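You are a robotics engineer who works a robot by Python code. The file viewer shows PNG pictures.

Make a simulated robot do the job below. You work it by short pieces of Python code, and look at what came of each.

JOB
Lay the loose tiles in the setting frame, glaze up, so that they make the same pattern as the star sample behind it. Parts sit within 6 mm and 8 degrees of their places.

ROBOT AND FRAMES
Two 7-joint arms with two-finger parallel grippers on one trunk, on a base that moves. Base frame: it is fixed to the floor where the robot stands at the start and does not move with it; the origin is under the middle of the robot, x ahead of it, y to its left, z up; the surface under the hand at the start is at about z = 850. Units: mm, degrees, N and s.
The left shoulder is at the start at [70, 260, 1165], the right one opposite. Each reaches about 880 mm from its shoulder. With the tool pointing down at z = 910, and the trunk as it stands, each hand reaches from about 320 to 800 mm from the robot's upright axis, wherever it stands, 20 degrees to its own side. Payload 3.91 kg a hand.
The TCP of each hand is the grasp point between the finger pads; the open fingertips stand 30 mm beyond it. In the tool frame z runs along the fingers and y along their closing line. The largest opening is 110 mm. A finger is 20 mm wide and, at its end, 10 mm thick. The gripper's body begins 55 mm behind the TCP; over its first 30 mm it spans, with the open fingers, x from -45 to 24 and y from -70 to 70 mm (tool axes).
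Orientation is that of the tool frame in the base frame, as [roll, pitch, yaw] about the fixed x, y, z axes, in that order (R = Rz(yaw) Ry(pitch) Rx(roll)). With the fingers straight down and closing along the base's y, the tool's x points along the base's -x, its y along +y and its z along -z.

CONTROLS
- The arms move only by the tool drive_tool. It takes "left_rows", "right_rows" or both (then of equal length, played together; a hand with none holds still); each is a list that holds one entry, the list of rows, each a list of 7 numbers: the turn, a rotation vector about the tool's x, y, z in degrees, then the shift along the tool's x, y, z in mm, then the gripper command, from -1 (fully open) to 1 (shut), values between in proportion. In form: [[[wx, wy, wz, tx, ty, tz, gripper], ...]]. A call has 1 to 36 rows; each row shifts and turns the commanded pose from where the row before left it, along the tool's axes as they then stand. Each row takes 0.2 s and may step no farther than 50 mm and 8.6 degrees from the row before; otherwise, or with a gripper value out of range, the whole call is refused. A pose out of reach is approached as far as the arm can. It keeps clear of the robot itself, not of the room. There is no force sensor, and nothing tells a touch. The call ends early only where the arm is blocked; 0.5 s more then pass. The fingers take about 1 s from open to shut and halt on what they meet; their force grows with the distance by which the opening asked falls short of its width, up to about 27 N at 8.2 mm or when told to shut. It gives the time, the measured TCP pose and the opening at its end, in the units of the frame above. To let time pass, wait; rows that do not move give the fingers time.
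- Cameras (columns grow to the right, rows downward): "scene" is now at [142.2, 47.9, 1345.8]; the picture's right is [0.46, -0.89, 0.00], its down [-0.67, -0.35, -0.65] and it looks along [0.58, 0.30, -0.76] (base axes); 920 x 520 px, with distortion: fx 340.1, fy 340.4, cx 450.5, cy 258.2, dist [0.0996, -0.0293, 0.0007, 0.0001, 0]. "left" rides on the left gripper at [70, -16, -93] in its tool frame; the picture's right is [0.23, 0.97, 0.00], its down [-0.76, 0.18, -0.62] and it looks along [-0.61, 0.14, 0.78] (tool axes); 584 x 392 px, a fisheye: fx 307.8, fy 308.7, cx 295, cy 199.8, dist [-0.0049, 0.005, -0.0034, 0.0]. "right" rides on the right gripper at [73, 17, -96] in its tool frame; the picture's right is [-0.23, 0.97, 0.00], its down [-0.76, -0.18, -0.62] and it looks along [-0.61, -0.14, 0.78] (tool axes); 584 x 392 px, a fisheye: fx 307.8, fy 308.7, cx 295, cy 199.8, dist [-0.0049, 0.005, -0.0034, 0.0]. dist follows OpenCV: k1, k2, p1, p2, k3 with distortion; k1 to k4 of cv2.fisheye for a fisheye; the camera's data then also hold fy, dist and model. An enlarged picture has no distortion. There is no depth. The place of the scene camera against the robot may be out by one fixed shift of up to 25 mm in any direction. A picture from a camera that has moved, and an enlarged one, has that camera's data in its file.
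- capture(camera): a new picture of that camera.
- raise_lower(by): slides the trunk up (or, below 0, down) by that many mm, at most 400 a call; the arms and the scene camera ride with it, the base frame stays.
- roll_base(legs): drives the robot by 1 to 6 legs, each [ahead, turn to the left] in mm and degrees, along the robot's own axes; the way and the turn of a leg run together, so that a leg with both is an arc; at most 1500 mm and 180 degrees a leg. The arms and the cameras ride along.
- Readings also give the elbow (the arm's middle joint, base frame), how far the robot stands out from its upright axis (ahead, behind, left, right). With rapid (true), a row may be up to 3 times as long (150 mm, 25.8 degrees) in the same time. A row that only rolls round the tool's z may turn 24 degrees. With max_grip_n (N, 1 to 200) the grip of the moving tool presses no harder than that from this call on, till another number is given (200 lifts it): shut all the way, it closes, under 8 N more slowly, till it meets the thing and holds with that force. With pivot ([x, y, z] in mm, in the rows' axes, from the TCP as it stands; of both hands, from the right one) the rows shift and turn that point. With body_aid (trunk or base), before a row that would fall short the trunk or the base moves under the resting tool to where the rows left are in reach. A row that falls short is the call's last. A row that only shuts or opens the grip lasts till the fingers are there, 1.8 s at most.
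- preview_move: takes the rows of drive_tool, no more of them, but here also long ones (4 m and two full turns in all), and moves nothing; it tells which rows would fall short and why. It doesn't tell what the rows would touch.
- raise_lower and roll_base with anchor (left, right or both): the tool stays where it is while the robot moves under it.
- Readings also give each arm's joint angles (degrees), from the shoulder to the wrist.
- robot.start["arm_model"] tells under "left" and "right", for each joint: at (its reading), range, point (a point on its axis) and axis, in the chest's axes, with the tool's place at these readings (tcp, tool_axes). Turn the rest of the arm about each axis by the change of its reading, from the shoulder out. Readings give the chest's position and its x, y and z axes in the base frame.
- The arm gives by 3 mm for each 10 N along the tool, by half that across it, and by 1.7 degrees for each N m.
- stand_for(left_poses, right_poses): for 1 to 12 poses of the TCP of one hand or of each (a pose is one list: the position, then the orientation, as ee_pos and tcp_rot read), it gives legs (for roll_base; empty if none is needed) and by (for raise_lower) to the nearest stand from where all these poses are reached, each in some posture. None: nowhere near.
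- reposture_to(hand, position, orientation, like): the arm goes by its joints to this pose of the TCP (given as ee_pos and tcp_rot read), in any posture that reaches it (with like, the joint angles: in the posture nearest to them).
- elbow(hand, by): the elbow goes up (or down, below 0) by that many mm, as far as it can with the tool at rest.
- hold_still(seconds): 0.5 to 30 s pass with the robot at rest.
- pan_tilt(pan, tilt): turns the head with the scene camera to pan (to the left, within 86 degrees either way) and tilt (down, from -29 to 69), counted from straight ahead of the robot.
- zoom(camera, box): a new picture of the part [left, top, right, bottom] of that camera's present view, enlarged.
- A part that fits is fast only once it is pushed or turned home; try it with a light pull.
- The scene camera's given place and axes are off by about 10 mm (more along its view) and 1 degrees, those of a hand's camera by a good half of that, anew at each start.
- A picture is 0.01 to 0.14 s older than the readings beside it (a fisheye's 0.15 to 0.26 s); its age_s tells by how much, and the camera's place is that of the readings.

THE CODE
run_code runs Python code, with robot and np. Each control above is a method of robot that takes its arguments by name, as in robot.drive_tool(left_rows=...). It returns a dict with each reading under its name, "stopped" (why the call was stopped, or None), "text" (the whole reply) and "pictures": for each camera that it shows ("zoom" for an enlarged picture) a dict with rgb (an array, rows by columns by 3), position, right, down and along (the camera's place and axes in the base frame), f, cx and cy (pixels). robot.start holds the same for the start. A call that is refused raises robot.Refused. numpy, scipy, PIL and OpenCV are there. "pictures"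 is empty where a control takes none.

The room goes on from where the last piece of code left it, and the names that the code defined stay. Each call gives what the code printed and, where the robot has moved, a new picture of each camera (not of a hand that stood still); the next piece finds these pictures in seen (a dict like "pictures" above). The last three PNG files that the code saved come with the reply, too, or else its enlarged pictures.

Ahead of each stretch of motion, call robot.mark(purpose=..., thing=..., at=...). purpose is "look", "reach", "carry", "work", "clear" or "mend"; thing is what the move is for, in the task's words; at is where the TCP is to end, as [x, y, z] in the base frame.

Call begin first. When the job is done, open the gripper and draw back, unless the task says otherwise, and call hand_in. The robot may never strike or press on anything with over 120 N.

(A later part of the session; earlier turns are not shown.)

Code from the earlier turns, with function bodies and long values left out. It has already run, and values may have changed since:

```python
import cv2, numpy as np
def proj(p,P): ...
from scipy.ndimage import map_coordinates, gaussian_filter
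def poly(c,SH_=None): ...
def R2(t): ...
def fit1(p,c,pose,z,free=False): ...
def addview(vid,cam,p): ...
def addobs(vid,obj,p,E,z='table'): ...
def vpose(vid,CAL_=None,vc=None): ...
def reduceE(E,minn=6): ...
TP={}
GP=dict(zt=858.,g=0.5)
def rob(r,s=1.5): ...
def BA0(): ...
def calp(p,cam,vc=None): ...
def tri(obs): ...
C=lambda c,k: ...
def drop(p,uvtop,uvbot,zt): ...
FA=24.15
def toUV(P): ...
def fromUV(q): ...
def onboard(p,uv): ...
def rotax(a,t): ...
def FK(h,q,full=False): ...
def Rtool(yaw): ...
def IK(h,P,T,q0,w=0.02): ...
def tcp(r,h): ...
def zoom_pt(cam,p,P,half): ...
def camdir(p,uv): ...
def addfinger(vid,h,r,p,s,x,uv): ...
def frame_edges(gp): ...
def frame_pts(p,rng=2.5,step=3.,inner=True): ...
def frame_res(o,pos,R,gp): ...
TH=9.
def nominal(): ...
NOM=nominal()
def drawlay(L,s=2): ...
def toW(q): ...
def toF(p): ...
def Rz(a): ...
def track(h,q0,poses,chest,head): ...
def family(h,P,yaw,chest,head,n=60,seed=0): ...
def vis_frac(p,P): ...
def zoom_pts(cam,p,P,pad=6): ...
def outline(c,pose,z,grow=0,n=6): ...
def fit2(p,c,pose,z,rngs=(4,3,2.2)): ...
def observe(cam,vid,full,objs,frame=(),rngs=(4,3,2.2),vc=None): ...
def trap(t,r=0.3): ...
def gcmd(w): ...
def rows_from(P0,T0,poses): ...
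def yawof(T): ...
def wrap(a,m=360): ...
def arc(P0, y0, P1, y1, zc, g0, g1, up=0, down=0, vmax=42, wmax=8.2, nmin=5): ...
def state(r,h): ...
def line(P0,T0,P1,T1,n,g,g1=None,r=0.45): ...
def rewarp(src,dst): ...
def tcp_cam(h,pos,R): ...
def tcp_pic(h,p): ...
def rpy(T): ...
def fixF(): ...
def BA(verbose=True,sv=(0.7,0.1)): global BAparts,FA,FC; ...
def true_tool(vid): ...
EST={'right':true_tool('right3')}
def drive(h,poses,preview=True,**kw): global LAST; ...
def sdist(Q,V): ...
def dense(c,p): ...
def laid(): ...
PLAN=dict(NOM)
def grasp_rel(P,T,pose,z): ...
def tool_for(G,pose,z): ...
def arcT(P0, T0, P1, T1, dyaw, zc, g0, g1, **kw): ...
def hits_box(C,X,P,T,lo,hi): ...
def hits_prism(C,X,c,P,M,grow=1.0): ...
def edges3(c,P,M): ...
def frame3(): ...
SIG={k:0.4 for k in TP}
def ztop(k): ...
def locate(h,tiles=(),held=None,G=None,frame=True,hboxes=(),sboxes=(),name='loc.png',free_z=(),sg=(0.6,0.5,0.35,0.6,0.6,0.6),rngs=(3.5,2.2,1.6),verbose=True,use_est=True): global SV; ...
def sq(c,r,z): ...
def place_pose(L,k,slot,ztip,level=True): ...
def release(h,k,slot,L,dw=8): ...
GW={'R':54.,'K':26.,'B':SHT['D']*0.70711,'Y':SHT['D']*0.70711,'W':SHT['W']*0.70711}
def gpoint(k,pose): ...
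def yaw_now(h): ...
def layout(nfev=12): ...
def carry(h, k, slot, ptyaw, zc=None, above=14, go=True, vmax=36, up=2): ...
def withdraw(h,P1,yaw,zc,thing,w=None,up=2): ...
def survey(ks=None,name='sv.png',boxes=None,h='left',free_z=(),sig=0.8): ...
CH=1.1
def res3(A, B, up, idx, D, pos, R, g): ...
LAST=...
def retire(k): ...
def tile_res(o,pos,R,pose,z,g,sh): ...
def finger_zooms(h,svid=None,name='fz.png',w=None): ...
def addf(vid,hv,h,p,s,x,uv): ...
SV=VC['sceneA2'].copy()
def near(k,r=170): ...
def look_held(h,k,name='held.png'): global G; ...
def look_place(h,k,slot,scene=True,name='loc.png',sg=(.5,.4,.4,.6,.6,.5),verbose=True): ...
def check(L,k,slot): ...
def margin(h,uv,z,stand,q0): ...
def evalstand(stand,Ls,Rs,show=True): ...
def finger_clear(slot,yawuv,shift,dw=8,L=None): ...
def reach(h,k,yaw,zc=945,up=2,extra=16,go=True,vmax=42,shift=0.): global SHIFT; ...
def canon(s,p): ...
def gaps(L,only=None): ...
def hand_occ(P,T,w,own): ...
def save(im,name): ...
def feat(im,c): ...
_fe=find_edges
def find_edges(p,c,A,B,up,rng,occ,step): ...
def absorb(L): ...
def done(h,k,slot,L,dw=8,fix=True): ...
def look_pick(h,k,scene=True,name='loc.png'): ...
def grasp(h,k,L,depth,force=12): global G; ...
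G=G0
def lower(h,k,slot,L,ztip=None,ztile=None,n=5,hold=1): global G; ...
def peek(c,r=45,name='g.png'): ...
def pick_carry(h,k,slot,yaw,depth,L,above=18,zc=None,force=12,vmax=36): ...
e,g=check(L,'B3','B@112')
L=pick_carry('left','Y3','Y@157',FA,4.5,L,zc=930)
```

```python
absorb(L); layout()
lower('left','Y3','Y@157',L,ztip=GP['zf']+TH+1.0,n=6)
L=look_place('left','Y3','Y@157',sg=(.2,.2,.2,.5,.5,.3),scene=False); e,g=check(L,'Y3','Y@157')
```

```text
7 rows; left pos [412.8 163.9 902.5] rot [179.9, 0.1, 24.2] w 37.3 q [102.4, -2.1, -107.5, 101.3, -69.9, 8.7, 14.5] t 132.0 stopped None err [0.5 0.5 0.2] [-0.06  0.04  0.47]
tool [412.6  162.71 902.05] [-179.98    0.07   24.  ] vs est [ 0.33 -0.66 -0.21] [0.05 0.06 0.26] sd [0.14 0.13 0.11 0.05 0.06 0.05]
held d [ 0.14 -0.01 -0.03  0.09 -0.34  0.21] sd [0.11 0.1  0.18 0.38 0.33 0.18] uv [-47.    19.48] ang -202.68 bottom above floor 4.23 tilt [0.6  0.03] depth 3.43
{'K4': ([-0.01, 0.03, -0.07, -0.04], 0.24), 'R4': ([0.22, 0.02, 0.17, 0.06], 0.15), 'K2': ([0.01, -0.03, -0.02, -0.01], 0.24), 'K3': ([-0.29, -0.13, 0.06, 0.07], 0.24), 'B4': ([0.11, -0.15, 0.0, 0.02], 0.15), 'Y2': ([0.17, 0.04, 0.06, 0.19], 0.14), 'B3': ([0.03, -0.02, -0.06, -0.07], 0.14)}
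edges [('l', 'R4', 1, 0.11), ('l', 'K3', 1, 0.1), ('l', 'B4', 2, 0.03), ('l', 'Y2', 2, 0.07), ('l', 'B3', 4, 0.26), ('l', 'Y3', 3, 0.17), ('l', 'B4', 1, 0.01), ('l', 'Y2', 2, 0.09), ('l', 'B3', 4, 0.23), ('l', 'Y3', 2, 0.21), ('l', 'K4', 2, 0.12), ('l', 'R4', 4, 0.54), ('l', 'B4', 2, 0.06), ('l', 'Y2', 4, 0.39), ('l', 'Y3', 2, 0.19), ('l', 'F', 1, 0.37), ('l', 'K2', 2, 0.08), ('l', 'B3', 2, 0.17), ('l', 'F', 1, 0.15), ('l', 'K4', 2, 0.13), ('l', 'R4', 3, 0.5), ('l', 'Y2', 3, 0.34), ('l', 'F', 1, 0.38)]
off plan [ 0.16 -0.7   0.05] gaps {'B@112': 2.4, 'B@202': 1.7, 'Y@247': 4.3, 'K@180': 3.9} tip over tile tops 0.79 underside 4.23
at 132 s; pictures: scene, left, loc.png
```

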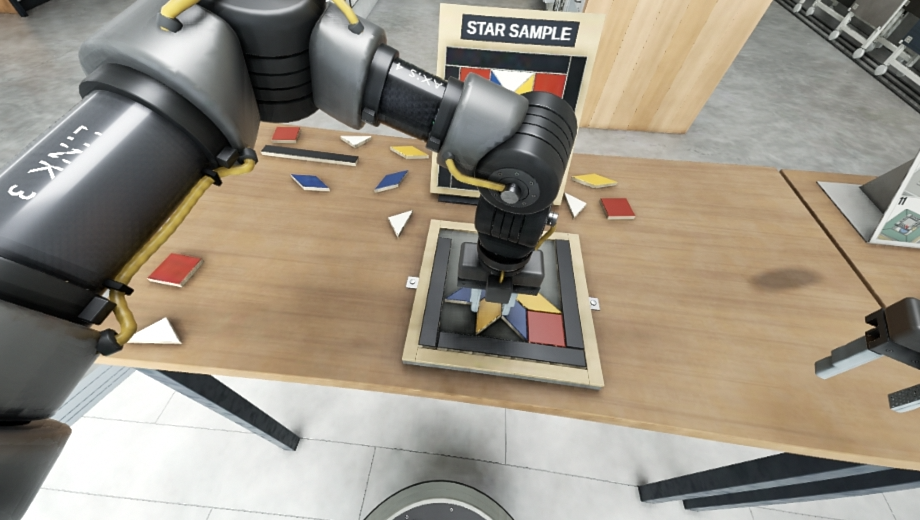

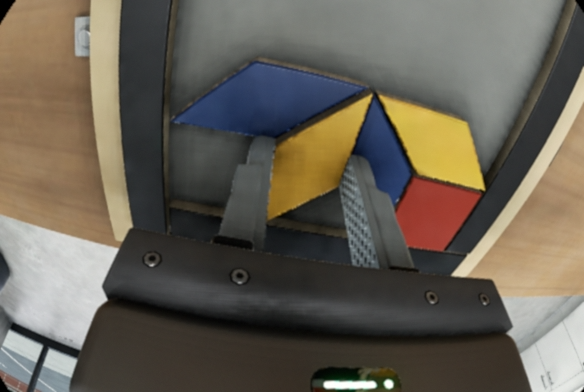

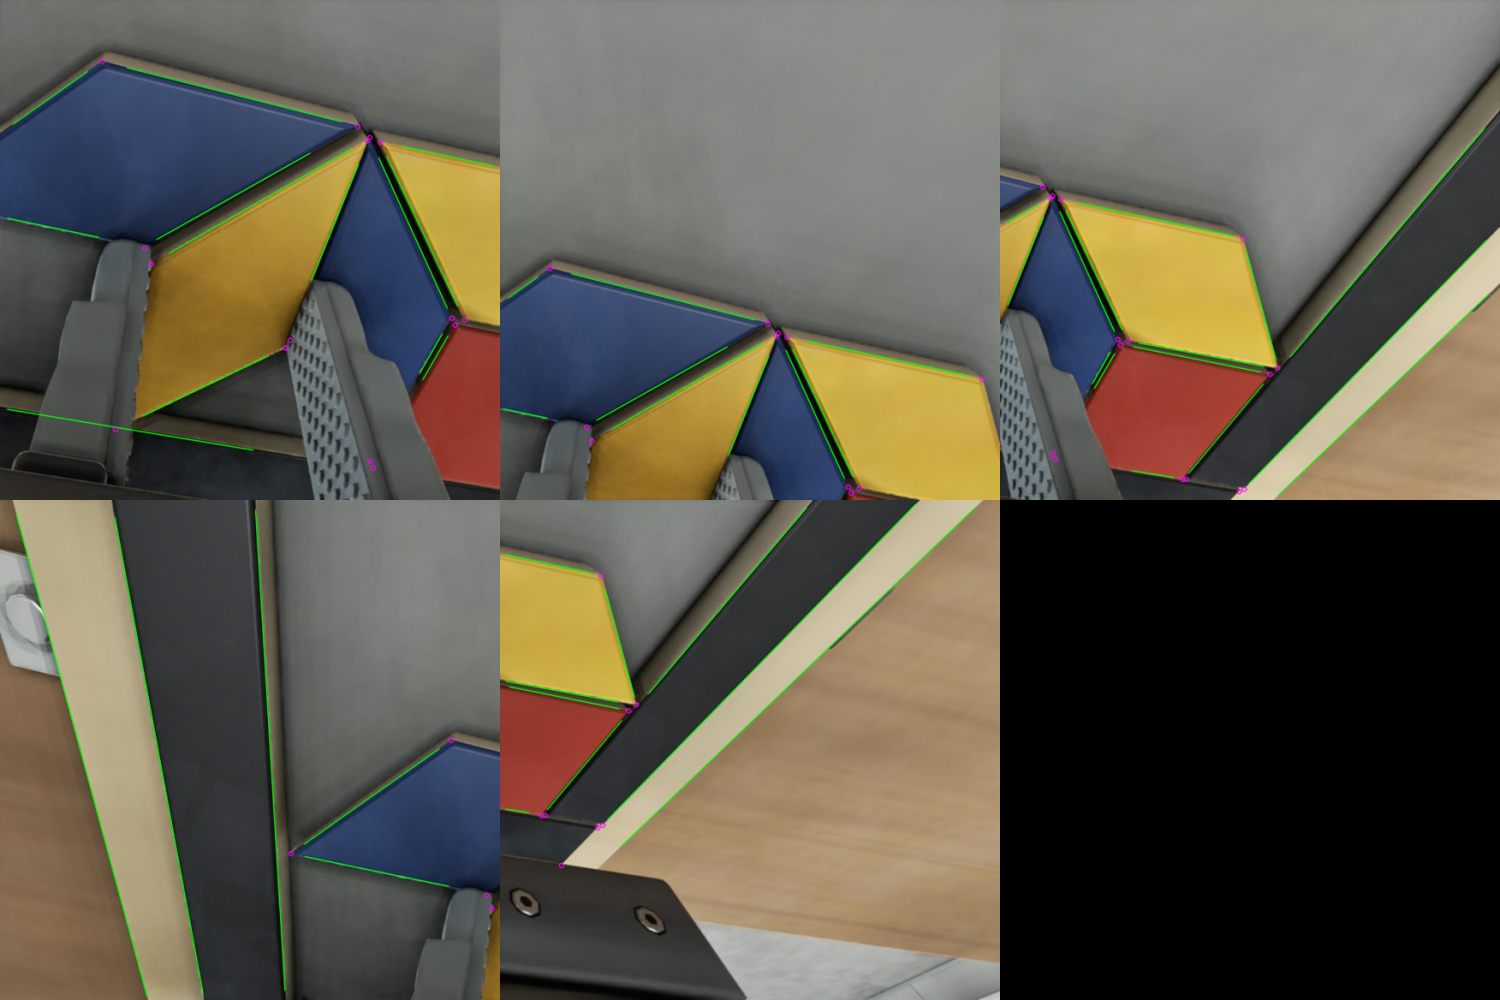

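```python
import inspect
done('left','Y3','Y@157',L,fix=False)
reach('left','R2',TP['R2'][2],zc=938,extra=13)
L=look_pick('left','R2')
```

```text
1 rows; left pos [412.9 163.6 902.5] rot [179.9, 0.1, 24.2] w 45.6 q [102.4, -2.2, -107.5, 101.2, -69.9, 8.8, 14.5] t 133.0 stopped None err [0.3 0.9 0.4] [-0.12 -0.02  0.2 ]
23 rows; left pos [210.9 656.9 910.7] rot [179.8, -0.1, 18.7] w 66.6 q [117.8, 66.6, -129.3, 100.7, -74.7, 8.2, -62.5] t 138.0 stopped None err [-1.8  1.4 -0.8] [-0.16 -0.16 -0.11]
tool [212.46 656.47 910.97] [179.82   0.01  18.69] vs est [-0.21  0.95 -0.49] [-0.18 -0.05 -0.13] sd [0.44 0.44 0.31 0.1  0.1  0.1 ]
{'R2': ([0.13, 0.75, -0.32, 0.02], 0.43)}
edges [('l', 'R2', 4, 0.12)]
z: fit 911.0 reading 910.7 picture 911.8 joints 909.0
at 138 s; pictures: scene, left, loc.png
```

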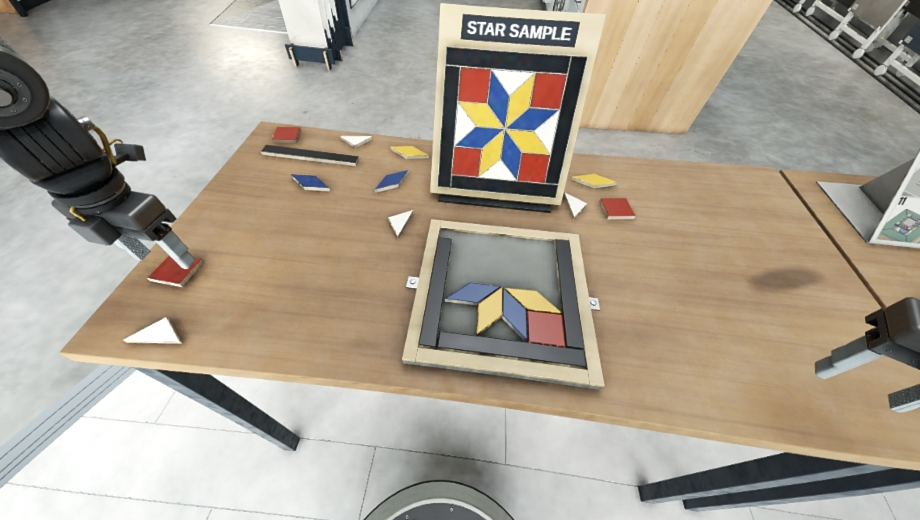

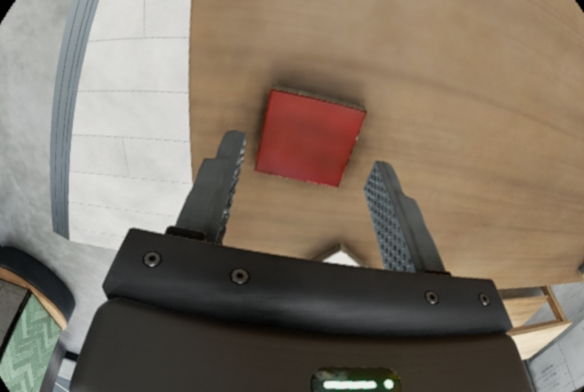

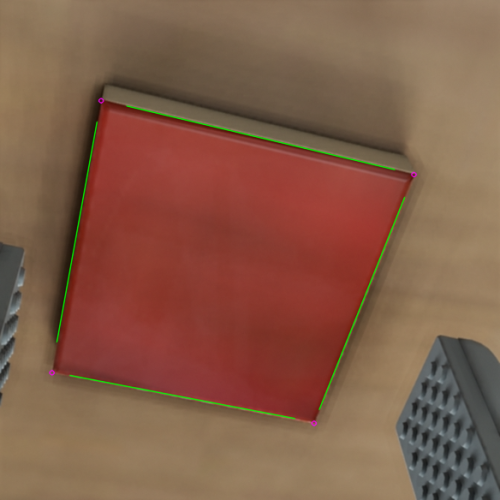

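```python
L=pick_carry('left','R2','R@135',24.1,4.5,L,above=18,zc=930)
```

```text
8 rows; left pos [213.3 655.1 886.3] rot [-179.9, 0.1, 18.6] w 54.0 q [113.6, 66.1, -129.4, 99.9, -71.3, 6.2, -62.5] t 140.6 stopped None err [ 0.5 -1.2  1.3] [0.06 0.13 0.11]
width 54.0 expected 54.0 joints z 882.3
held d [-0.56 -0.3  -0.36 -0.12 -0.   -0.2 ] depth 4.86 edges 4
24 rows; left pos [376.1 198.  912.9] rot [-179.8, -0.2, 23.8] w 54.0 q [105.7, 4.0, -109.0, 113.0, -67.9, 7.5, 18.9] t 145.5 stopped None err [ 1.8 -0.8 -1.5] [ 0.15 -0.15  0.05]
tool [375.66 197.83 913.93] [-179.71   -0.19   23.65] vs est [ 1.31 -0.98 -0.48] [ 0.22 -0.11 -0.1 ] sd [0.12 0.11 0.13 0.04 0.06 0.05]
scene d [ 0.31  0.04 -0.56 -0.01  0.   -0.  ]
held d [-0.19 -0.08  0.13 -0.19 -0.34  0.  ] sd [0.09 0.05 0.15 0.25 0.23 0.11] uv [-65.95  67.09] ang -0.29 bottom above floor 17.39 tilt [0.15 0.02] depth 4.73
{'K4': ([0.1, -0.02, 0.03, -0.07], 0.18), 'R4': ([-0.22, 0.08, -0.1, 0.12], 0.11), 'K2': ([0.08, -0.07, -0.01, -0.02], 0.15), 'K3': ([0.32, 0.16, -0.05, -0.06], 0.13), 'B4': ([-0.3, 0.1, 0.15, 0.08], 0.12), 'Y2': ([-0.19, -0.06, -0.09, 0.11], 0.14), 'B3': ([0.03, -0.19, 0.03, -0.06], 0.12), 'Y3': ([0.44, -0.58, 1.04, 0.1], 0.14)}
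edges [('l', 'K2', 1, 0.06), ('l', 'K3', 1, 0.09), ('l', 'B3', 4, 0.17), ('l', 'Y3', 2, 0.16), ('l', 'R2', 4, 0.21), ('l', 'K2', 1, 0.07), ('l', 'B4', 1, 0.06), ('l', 'B3', 4, 0.19), ('l', 'Y3', 2, 0.04), ('l', 'R2', 3, 0.12), ('l', 'K4', 1, 0.12), ('l', 'R4', 4, 0.46), ('l', 'K3', 1, 0.41), ('l', 'B4', 4, 0.21), ('l', 'Y2', 4, 0.39), ('l', 'B3', 3, 0.16), ('l', 'Y3', 3, 0.19), ('l', 'R2', 2, 0.08), ('l', 'F', 1, 0.27), ('l', 'K2', 2, 0.21), ('l', 'R2', 1, 0.1), ('l', 'F', 1, 0.39), ('l', 'K4', 2, 0.13), ('l', 'R4', 4, 0.52), ('l', 'K3', 3, 0.17), ('l', 'B4', 4, 0.23), ('l', 'Y2', 4, 0.43), ('l', 'B3', 1, 0.12), ('l', 'Y3', 2, 0.08), ('l', 'F', 1, 0.25), ('s', 'K2', 2, 0.12), ('s', 'K3', 2, 0.14), ('s', 'Y3', 1, 0.01), ('s', 'R2', 3, 0.38), ('s', 'F', 2, 0.15), ('s', 'F', 1, 0.07), ('s', 'K4', 1, 0.19), ('s', 'R4', 4, 0.36), ('s', 'K3', 3, 0.16), ('s', 'B4', 2, 0.15), ('s', 'Y2', 1, 0.06), ('s', 'Y3', 1, 0.04), ('s', 'F', 2, 0.2), ('s', 'K4', 3, 0.09), ('s', 'F', 2, 0.19)]
off plan [ 0.69 -1.29 -0.11] gaps {'B@112': 1.5, 'Y@157': 2.3, 'K@90': 3.5, 'K@180': 2.8} tip over tile tops 12.66 underside 17.39
at 146 s; pictures: scene, left, loc.png
```

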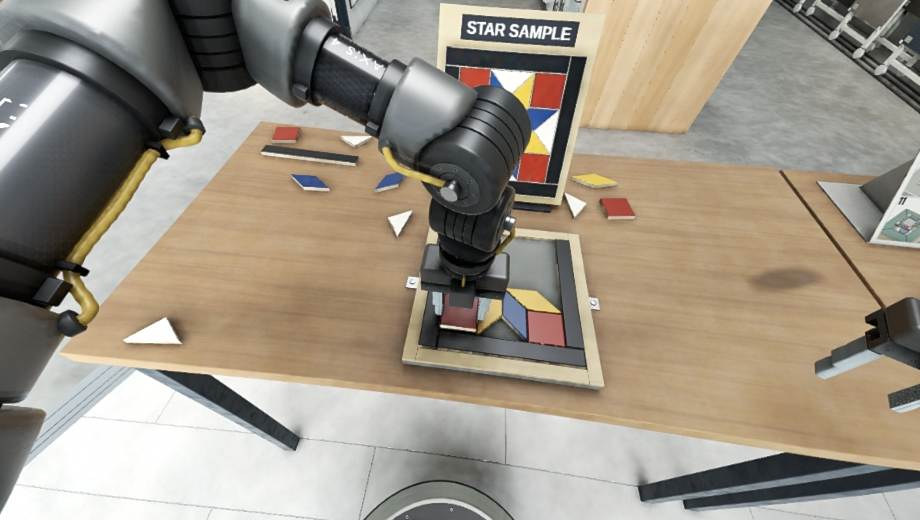

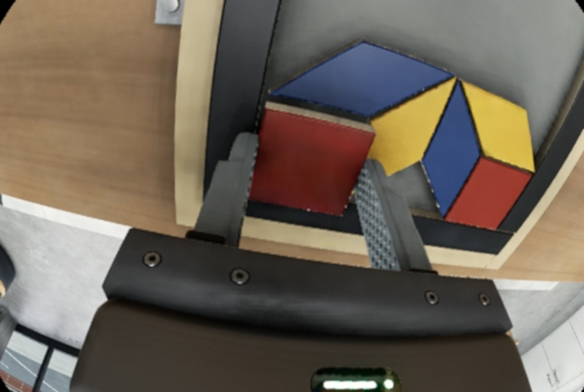

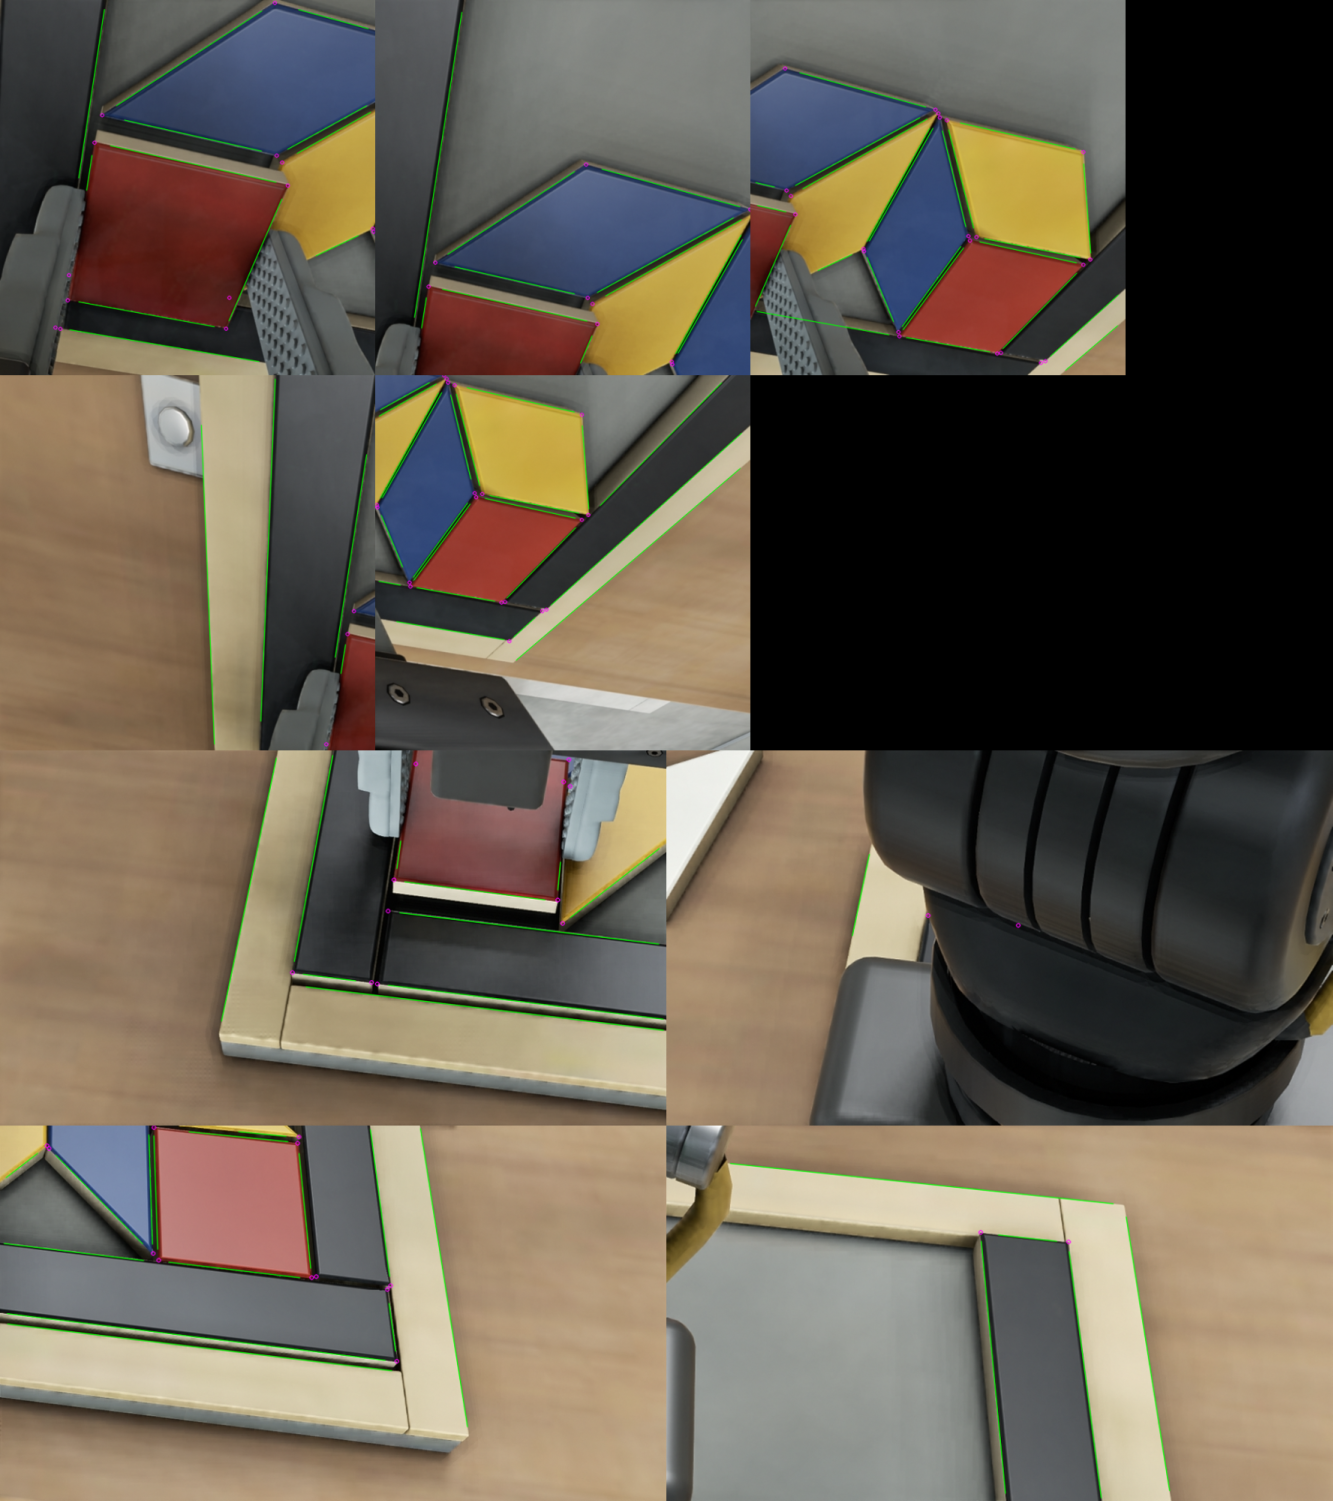

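```python
absorb(L); layout(); print(PLAN['R@135'],NOM['R@135']); check(L,'R2','R@135')
lower('left','R2','R@135',L,ztip=GP['zf']+TH+1.0)
L=look_place('left','R2','R@135',sg=(.3,.2,.3,.5,.5,.3),scene=False,verbose=False); e,g=check(L,'R2','R@135'); print(L['x'][12:18].round(2))
```

```text
[-66.64260246  67.53357517  -0.12422736] [-67.59816  67.59816   0.     ]
off plan [ 0.69 -0.45 -0.17] gaps {'B@112': 1.5, 'Y@157': 2.3, 'K@90': 3.5, 'K@180': 2.8} tip over tile tops 12.66 underside 17.39
6 rows; left pos [375.4 197.6 902.2] rot [-179.9, -0.3, 24.4] w 54.0 q [104.3, 3.7, -109.7, 112.7, -67.6, 6.1, 19.2] t 146.8 stopped None err [ 0.5 -0.4 -0.1] [ 0.04 -0.2   0.59]
off plan [-0.05 -0.47  0.31] gaps {'B@112': 2.1, 'Y@157': 2.6, 'K@90': 3.3, 'K@180': 2.2} tip over tile tops 1.18 underside 6.03
[ 0.09  0.01 -0.12 -0.11 -0.15 -0.03]
at 147 s; pictures: scene, left, loc.png
```

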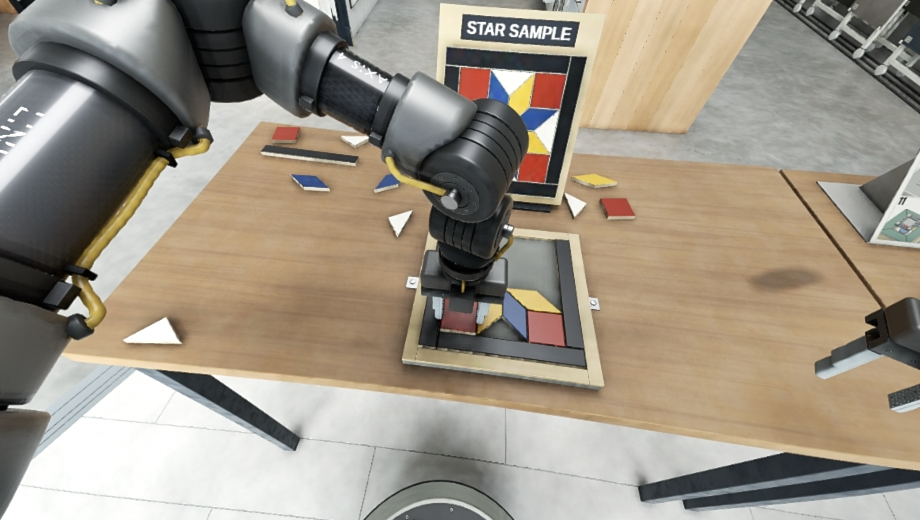

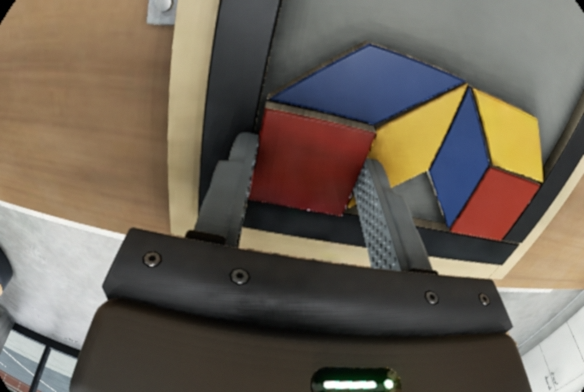

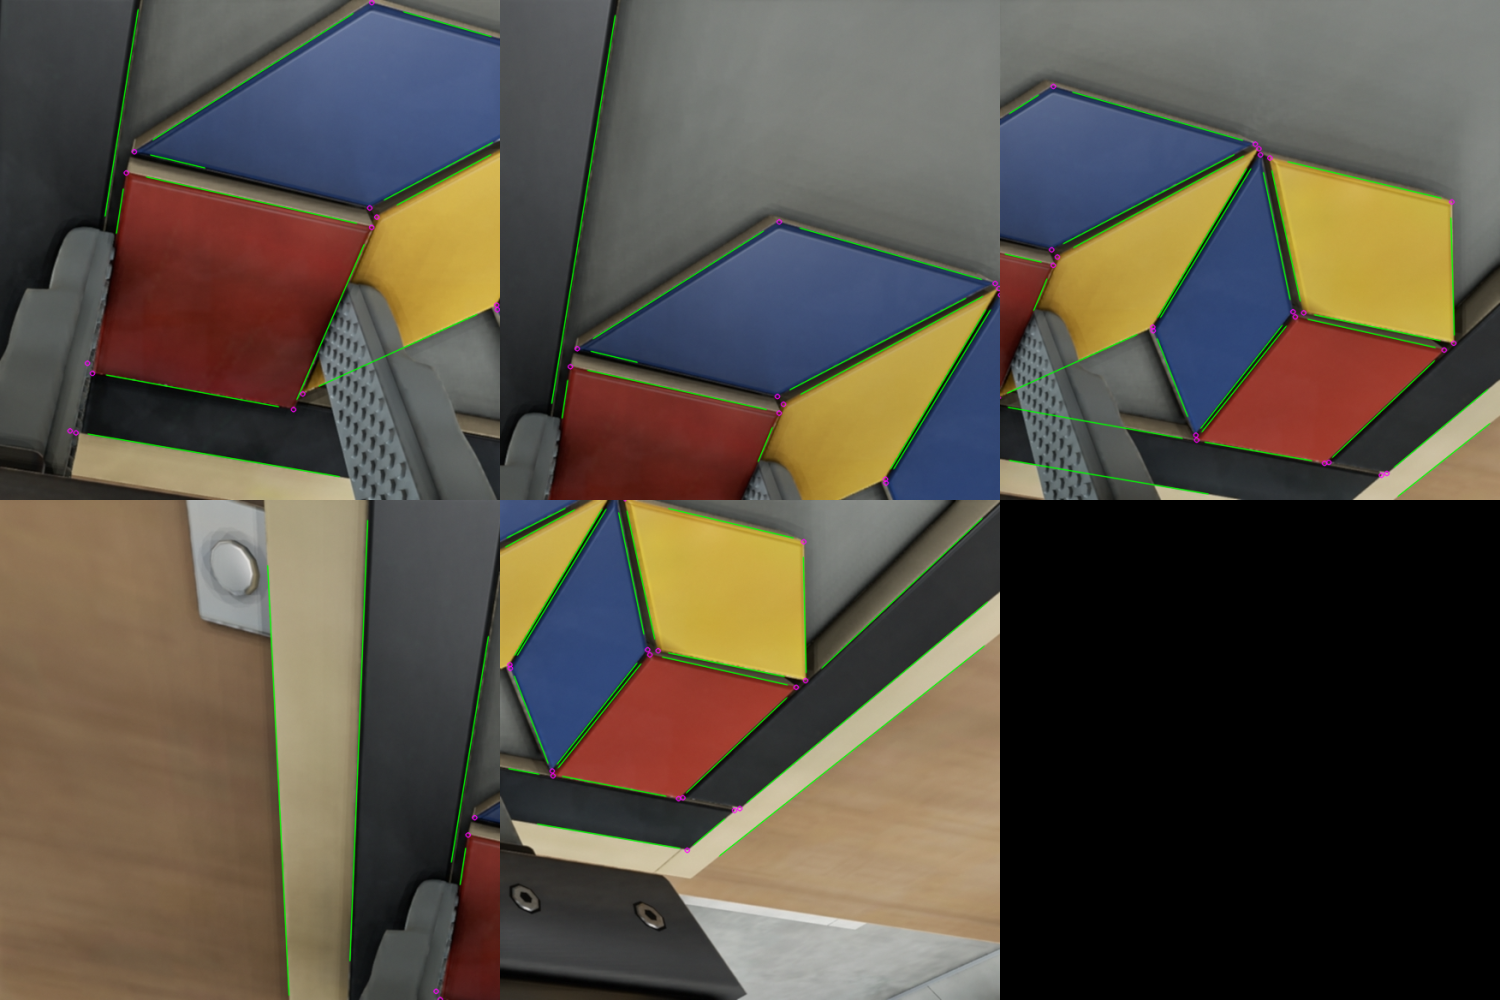

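```python
done('left','R2','R@135',L,fix=False)
print(GW, TP['W4'], gpoint('W4',TP['W4']))
for yaw in (119,-61):
    poses=reach('left','W4',yaw,zc=930,extra=16,go=False)
    rows=rows_from(*EST['left'],poses)
    print(yaw,len(rows),robot.preview_move(left_rows=[rows])['text'][:400])
```

```text
1 rows; left pos [375.3 198.  902.2] rot [-180.0, -0.3, 24.4] w 61.9 q [104.3, 3.9, -109.7, 112.7, -67.6, 6.0, 19.1] t 147.9 stopped None err [ 0.4  0.5 -0.2] [-0.27 -0.29  0.3 ]
{'R': 54.0, 'K': 26.0, 'B': 37.59815089582072, 'Y': 37.59815089582072, 'W': 37.1839308958} [129.93958232 571.41050376  28.92362908] [132.73155774 572.95325964]
119 20 every row is in reach
-61 20 every row is in reach
at 148 s; pictures: scene, left
```

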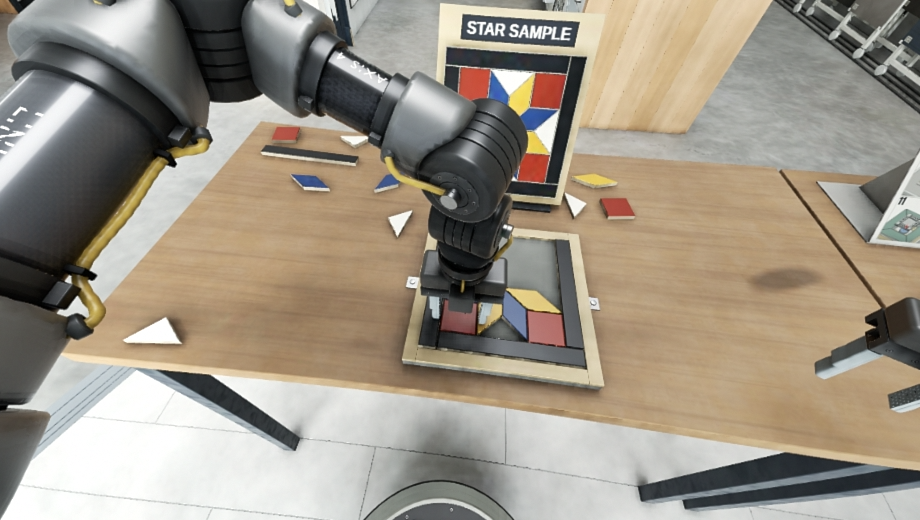

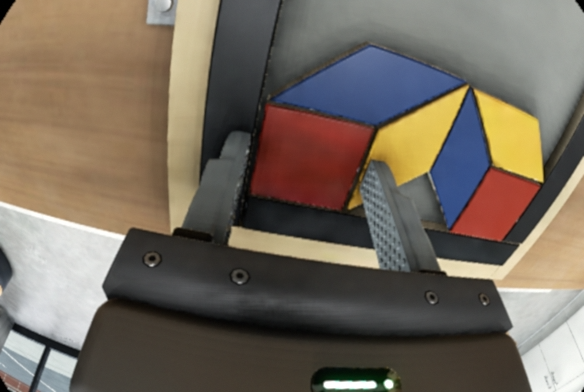

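```python
reach('left','W4',TP['W4'][2]-90,zc=930,extra=18)
L=look_pick('left','W4')
```

```text
20 rows; left pos [132.6 573.2 908.4] rot [179.9, -0.3, -60.9] w 54.8 q [119.4, 79.0, -122.8, 128.0, -83.5, 2.2, -126.2] t 152.0 stopped None err [-0.1  0.2 -3.1] [-0.31 -0.06  0.18]
tool [134.06 574.45 910.54] [179.82  -0.23 -61.17] vs est [ 1.33  1.49 -0.92] [-0.28  0.04 -0.09] sd [0.49 0.49 0.7  0.1  0.1  0.1 ]
{'W4': ([0.2, 0.24, -0.14, -0.01], 0.43)}
edges [('l', 'W4', 3, 0.18)]
z: fit 910.5 reading 908.4 picture 910.1 joints 909.9
at 152 s; pictures: scene, left, loc.png
```

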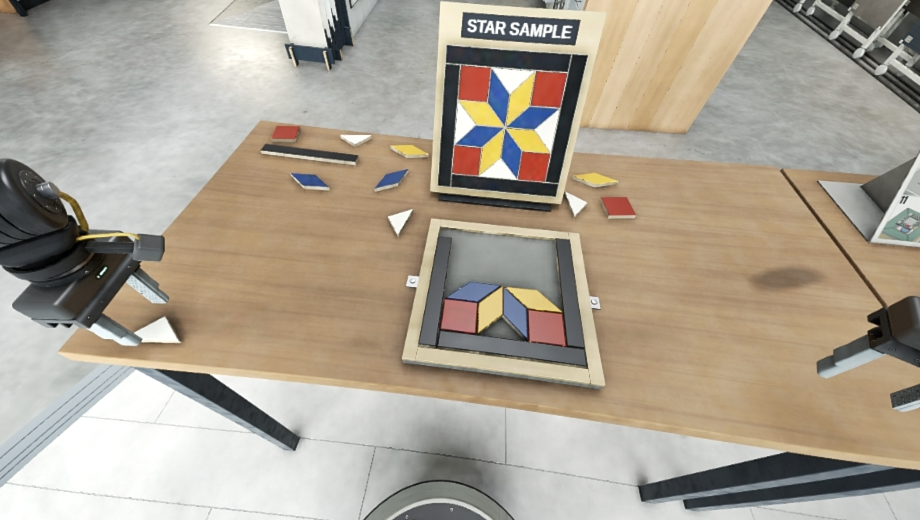

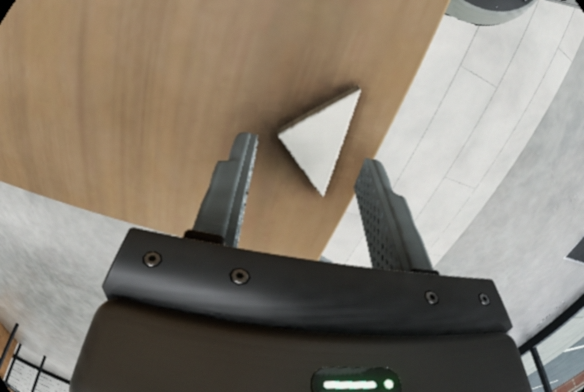

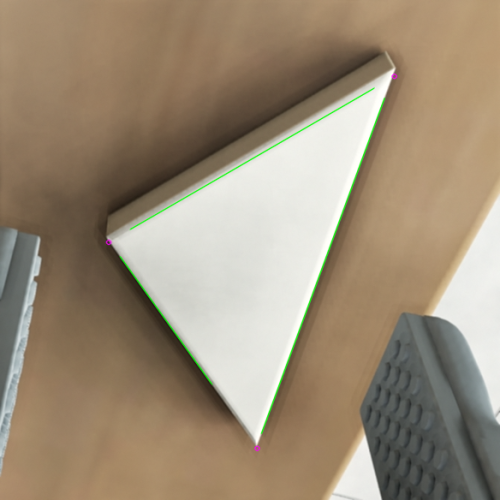

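```python
print(GP)
zp=L['views'][0][1]; print(zp['rgb'].shape); save(zp['rgb'],'a.png')
```

```text
{'zt': np.float64(859.464710272062), 'g': 0.37, 'fx': np.float64(462.4736908052266), 'fy': np.float64(163.78048830055496), 'fa': np.float64(24.13839535094991), 'fin': np.float64(124.3929481476787), 'fout': np.float64(144.20783743989492), 'zr': np.float64(867.6047882663155), 'dy': np.float64(1.02082366342191), 'wx': np.float64(9.734695553095921), 'zf': np.float64(862.264710272062), 'j_0': np.float64(0.011028387156833247)}
(584, 584, 3)
at 152 s; pictures: a.png
```

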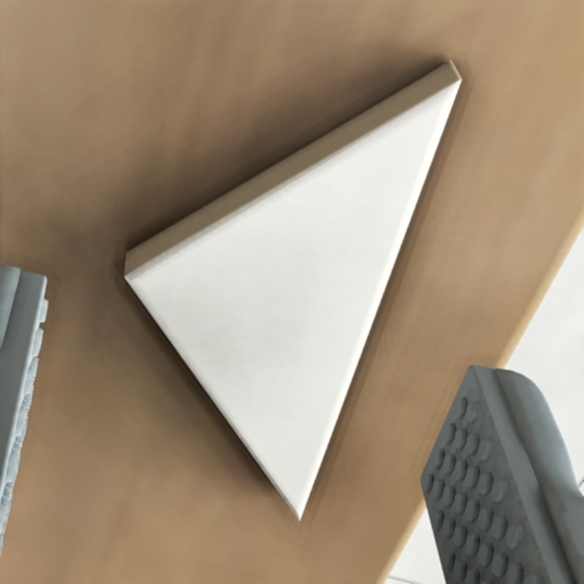

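```python
print(CH,TH, poly('W'))
rgb=zp['rgb']; print(rgb[150:200:2,290])
```

```text
1.1 9.0 [[ 21.89487327   0.        ]
 [-15.48201336  37.37688664]
 [-15.48201336 -37.37688664]]
[[ 62  51  40]
 [ 56  44  35]
 [ 59  48  37]
 [ 90  79  62]
 [107  94  73]
 [110  96  76]
 [116 101  80]
 [119 105  82]
 [120 105  82]
 [119 104  81]
 [120 104  82]
 [122 106  84]
 [122 106  84]
 [126 109  88]
 [155 142 124]
 [178 173 161]
 [181 180 170]
 [208 206 198]
 [215 214 207]
 [225 224 218]
 [226 227 222]
 [233 234 228]
 [237 237 232]
 [239 238 232]
 [238 238 232]]
at 152 s; pictures: none, as the robot has not moved
```

```python
_fe0=_fe
def _feW(p,A,B,up,rng,occ,step):
    im=p['rgb']
    if '_wl' not in p:
        f=im.astype(np.float32); p['_wl']=gaussian_filter(f[...,2]/230,0.6); p['_ws']=gaussian_filter((f[...,0]-f[...,2])/(f[...,0]+f[...,2]+8),0.8)
    F=p['_wl']; S=p['_ws']; H,W=F.shape; out=[]; ts=np.arange(-rng-0.8,rng+1e-6,0.08); C=p['position']; nt=len(ts)
    for i in range(len(A)):
        a,b=A[i],B[i]; Ln=np.linalg.norm(b-a); d=(b-a)/Ln; n=np.cross(d,up); facing=(C-a)@n
        ss=np.arange(5,Ln-4.9,step); Q=a+d*ss[:,None,None]+ts[None,:,None]*n; UV=proj(p,Q)
        ok=(UV.min((1,2))>2)&(UV[...,0].max(1)<W-3)&(UV[...,1].max(1)<H-3)
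        if occ is not None: ok&=~(occ(C,Q[:,0])|occ(C,Q[:,-1])|occ(C,Q[:,nt//2]))
        for uv in UV[ok]:
            f=map_coordinates(F,[uv[:,1],uv[:,0]],order=1); s=map_coordinates(S,[uv[:,1],uv[:,0]],order=1)
            f0=f[:5].mean(); s0=s[:5].mean()
            if f0<0.6 or abs(s0)>0.1: continue
            g=-np.gradient(gaussian_filter(f,1.5))
            pk=[j for j in range(3,nt-4) if g[j]>=g[j-1] and g[j]>=g[j+1] and g[j]>0.008]
            j=None
            for jj in pk:   # first drop that leaves the white glaze (darker than a bevel, or tan)
                af=f[jj+3:jj+9].min(); as_=s[jj+3:jj+9].max()
                if af<0.56*f0 or abs(as_-s0)>0.075: j=jj;break
            if j is None: continue
            j=max([q for q in pk if j<=q<=j+5],key=lambda q:g[q])
            den=g[j-1]-2*g[j]+g[j+1]; dj=0.5*(g[j-1]-g[j+1])/den if den<0 else 0
            out.append((i,*(uv[j]+dj*(uv[j+1]-uv[j-1])/2)))
    return np.array(out).reshape(-1,3)
def _fe(p,c,A,B,up,rng,occ,step):
    return _feW(p,A,B,up,rng,occ,step) if c=='W' else _fe0(p,c,A,B,up,rng,occ,step)
SIG['W4']=0.5
L=locate('left',tiles=['W4'],frame=False,hboxes=[outline('W',TP['W4'],GP['zt'],10)],sboxes=[outline('W',TP['W4'],GP['zt'],15)])
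print((L['T'].T@(np.r_[gpoint('W4',L['tiles']['W4'][0]),GP['zt']]-L['P'])).round(2))
```

```text
tool [133.4  574.94 909.91] [179.82  -0.23 -61.17] vs est [ 0.67  1.99 -1.55] [-0.28  0.05 -0.1 ] sd [0.48 0.48 0.7  0.1  0.1  0.1 ]
scene d [-0.01 -0.08 -0.08  0.01 -0.   -0.  ]
{'W4': ([0.46, 0.07, -0.07, 0.0], 0.42)}
edges [('l', 'W4', 3, 0.24), ('s', 'W4', 2, 0.03)]
[ 1.39  0.95 50.46]
at 152 s; pictures: loc.png
```

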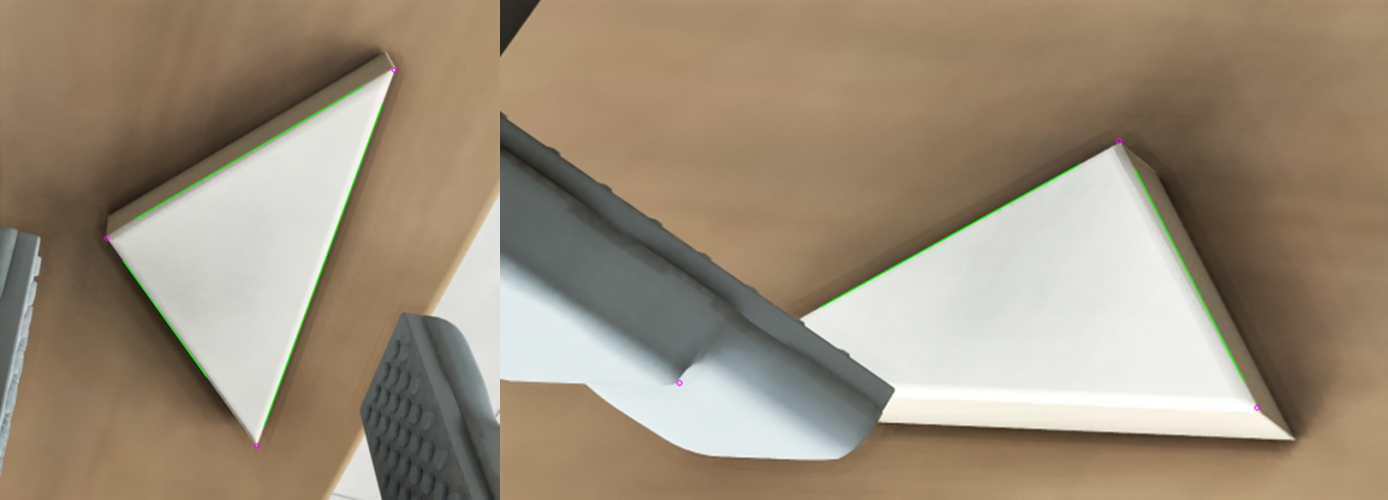

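```python
grasp('left','W4',L,4.6,12)
H=locate('left',held='W4',G=G,frame=False,hboxes=[outline('W',TP['W4'],GP['zt'],8,12)],sboxes=[outline('W',TP['W4'],GP['zt'],15,20)],sg=(1,.8,.7,.4,.4,.8)); print(H['G']['o'])
```

```text
8 rows; left pos [131.5 572.2 884.8] rot [-179.9, -0.1, -60.9] w 37.2 q [115.1, 78.6, -124.7, 127.3, -78.9, -2.1, -126.7] t 155.1 stopped None err [-1.7 -0.8 -0.1] [-0.04 -0.14  0.25]
width 37.2 expected 37.2 joints z 882.5
tool [134.39 571.63 886.09] [-179.83   -0.26  -61.02] vs est [ 1.2  -1.39  1.22] [-0.15 -0.28  0.13] sd [0.7  0.75 0.83 0.1  0.1  0.1 ]
scene d [ 0.86  0.02  0.05 -0.01  0.05  0.04]
held d [-0.15 -0.3  -0.25 -0.06 -0.12  0.03] sd [0.4  0.2  0.55 0.39 0.37 0.29] uv [-135.42  506.15] ang 4.81 bottom above floor -10.34 tilt [-0.12  0.14] depth 4.85
{}
edges [('l', 'W4', 3, 0.16), ('s', 'W4', 2, 0.11)]
[-0.14678391  2.89289743 25.15493492]
at 155 s; pictures: scene, left, loc.png
```

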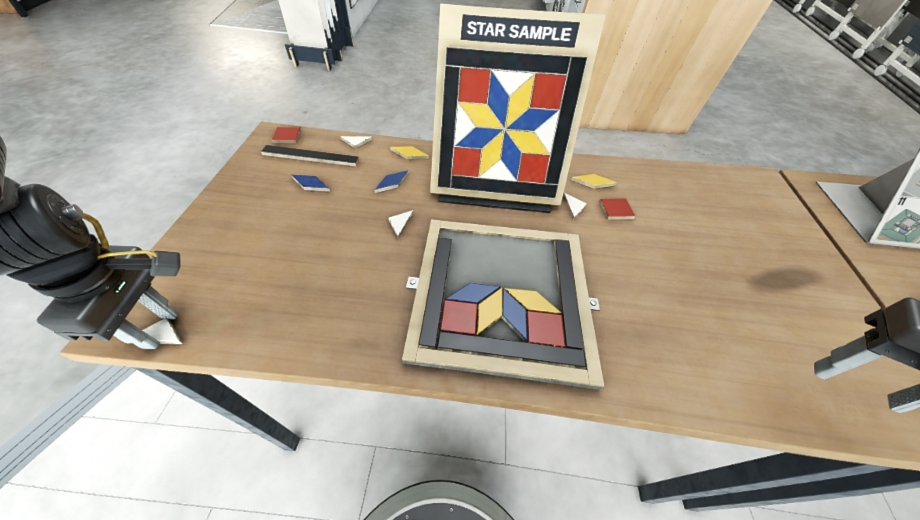

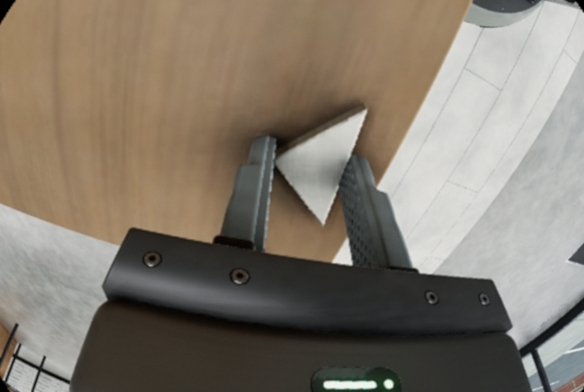

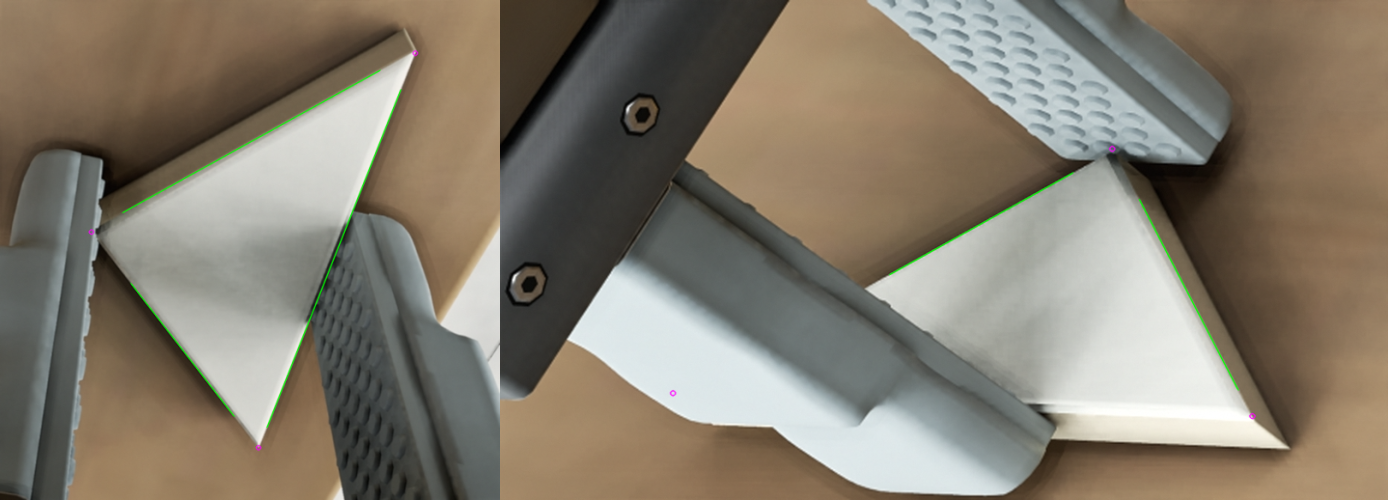

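```python
G=H['G']
carry('left','W4','W@180',-66,above=18,zc=928,vmax=36)
assert abs(LAST['left_width']-GW['W'])<2
L=look_place('left','W4','W@180'); check(L,'W4','W@180')
```

```text
25 rows; left pos [394.9 130.8 914.7] rot [179.8, -0.2, -65.3] w 37.2 q [107.5, -6.3, -109.4, 105.0, -64.8, 11.5, -67.3] t 160.2 stopped None err [ 1.6 -1.4  0.3] [-0.18  0.2   0.36]
tool [393.   131.23 914.46] [179.71   0.04 -65.63] vs est [-0.3  -0.93  0.04] [0.   0.39 0.03] sd [0.12 0.11 0.11 0.06 0.07 0.05]
scene d [ 0.19  0.09 -0.84 -0.    0.02  0.01]
held d [ 0.2  -0.03 -0.19 -0.22 -0.44  0.19] sd [0.24 0.15 0.34 0.55 0.49 0.24] uv [-79.7   -1.33] ang 0.02 bottom above floor 18.25 tilt [ 0.57 -0.6 ] depth 5.03
{'K4': ([0.07, -0.15, 0.08, 0.01], 0.23), 'R4': ([-0.06, -0.25, 0.05, 0.21], 0.1), 'K2': ([-0.13, 0.07, -0.01, -0.02], 0.14), 'K3': ([0.15, -0.12, -0.05, -0.09], 0.14), 'B4': ([0.1, 0.29, -0.04, -0.02], 0.11), 'Y2': ([-0.22, -0.26, -0.03, 0.11], 0.13), 'B3': ([-0.28, 0.13, 0.02, 0.02], 0.16), 'Y3': ([-0.04, 0.03, -0.2, 0.03], 0.16), 'R2': ([0.14, 0.37, -0.23, 0.05], 0.12)}
edges [('l', 'R4', 3, 0.26), ('l', 'K3', 1, 0.03), ('l', 'B4', 4, 0.11), ('l', 'Y2', 2, 0.13), ('l', 'Y3', 2, 0.11), ('l', 'R2', 2, 0.06), ('l', 'W4', 3, 0.18), ('l', 'F', 1, 0.25), ('l', 'R4', 4, 0.31), ('l', 'K3', 1, 0.03), ('l', 'B4', 2, 0.14), ('l', 'Y2', 1, 0.11), ('l', 'W4', 2, 0.17), ('l', 'F', 1, 0.33), ('l', 'R4', 1, 0.3), ('l', 'K3', 1, 0.05), ('l', 'W4', 1, 0.12), ('l', 'F', 1, 0.4), ('l', 'R4', 2, 0.17), ('l', 'B4', 3, 0.16), ('l', 'Y2', 4, 0.21), ('l', 'B3', 2, 0.16), ('l', 'Y3', 2, 0.21), ('l', 'F', 1, 0.52), ('s', 'K2', 2, 0.23), ('s', 'K3', 1, 0.07), ('s', 'B3', 1, 0.1), ('s', 'Y3', 1, 0.11), ('s', 'R2', 4, 0.34), ('s', 'W4', 1, 0.22), ('s', 'F', 2, 0.18), ('s', 'K2', 3, 0.13), ('s', 'F', 2, 0.19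), ('s', 'K4', 1, 0.13), ('s', 'R4', 3, 0.43), ('s', 'K3', 2, 0.25), ('s', 'Y2', 1, 0.09), ('s', 'F', 2, 0.25), ('s', 'K4', 1, 0.05), ('s', 'F', 1, 0.17)]
off plan [-0.77 -0.86 -0.16] gaps {'Y@157': 2.7, 'B@202': 1.7, 'K@180': 0.7, 'R@135': 4.8, 'R@225': 2.6} tip over tile tops 13.2 underside 18.25
at 160 s; pictures: scene, left, loc.png
```

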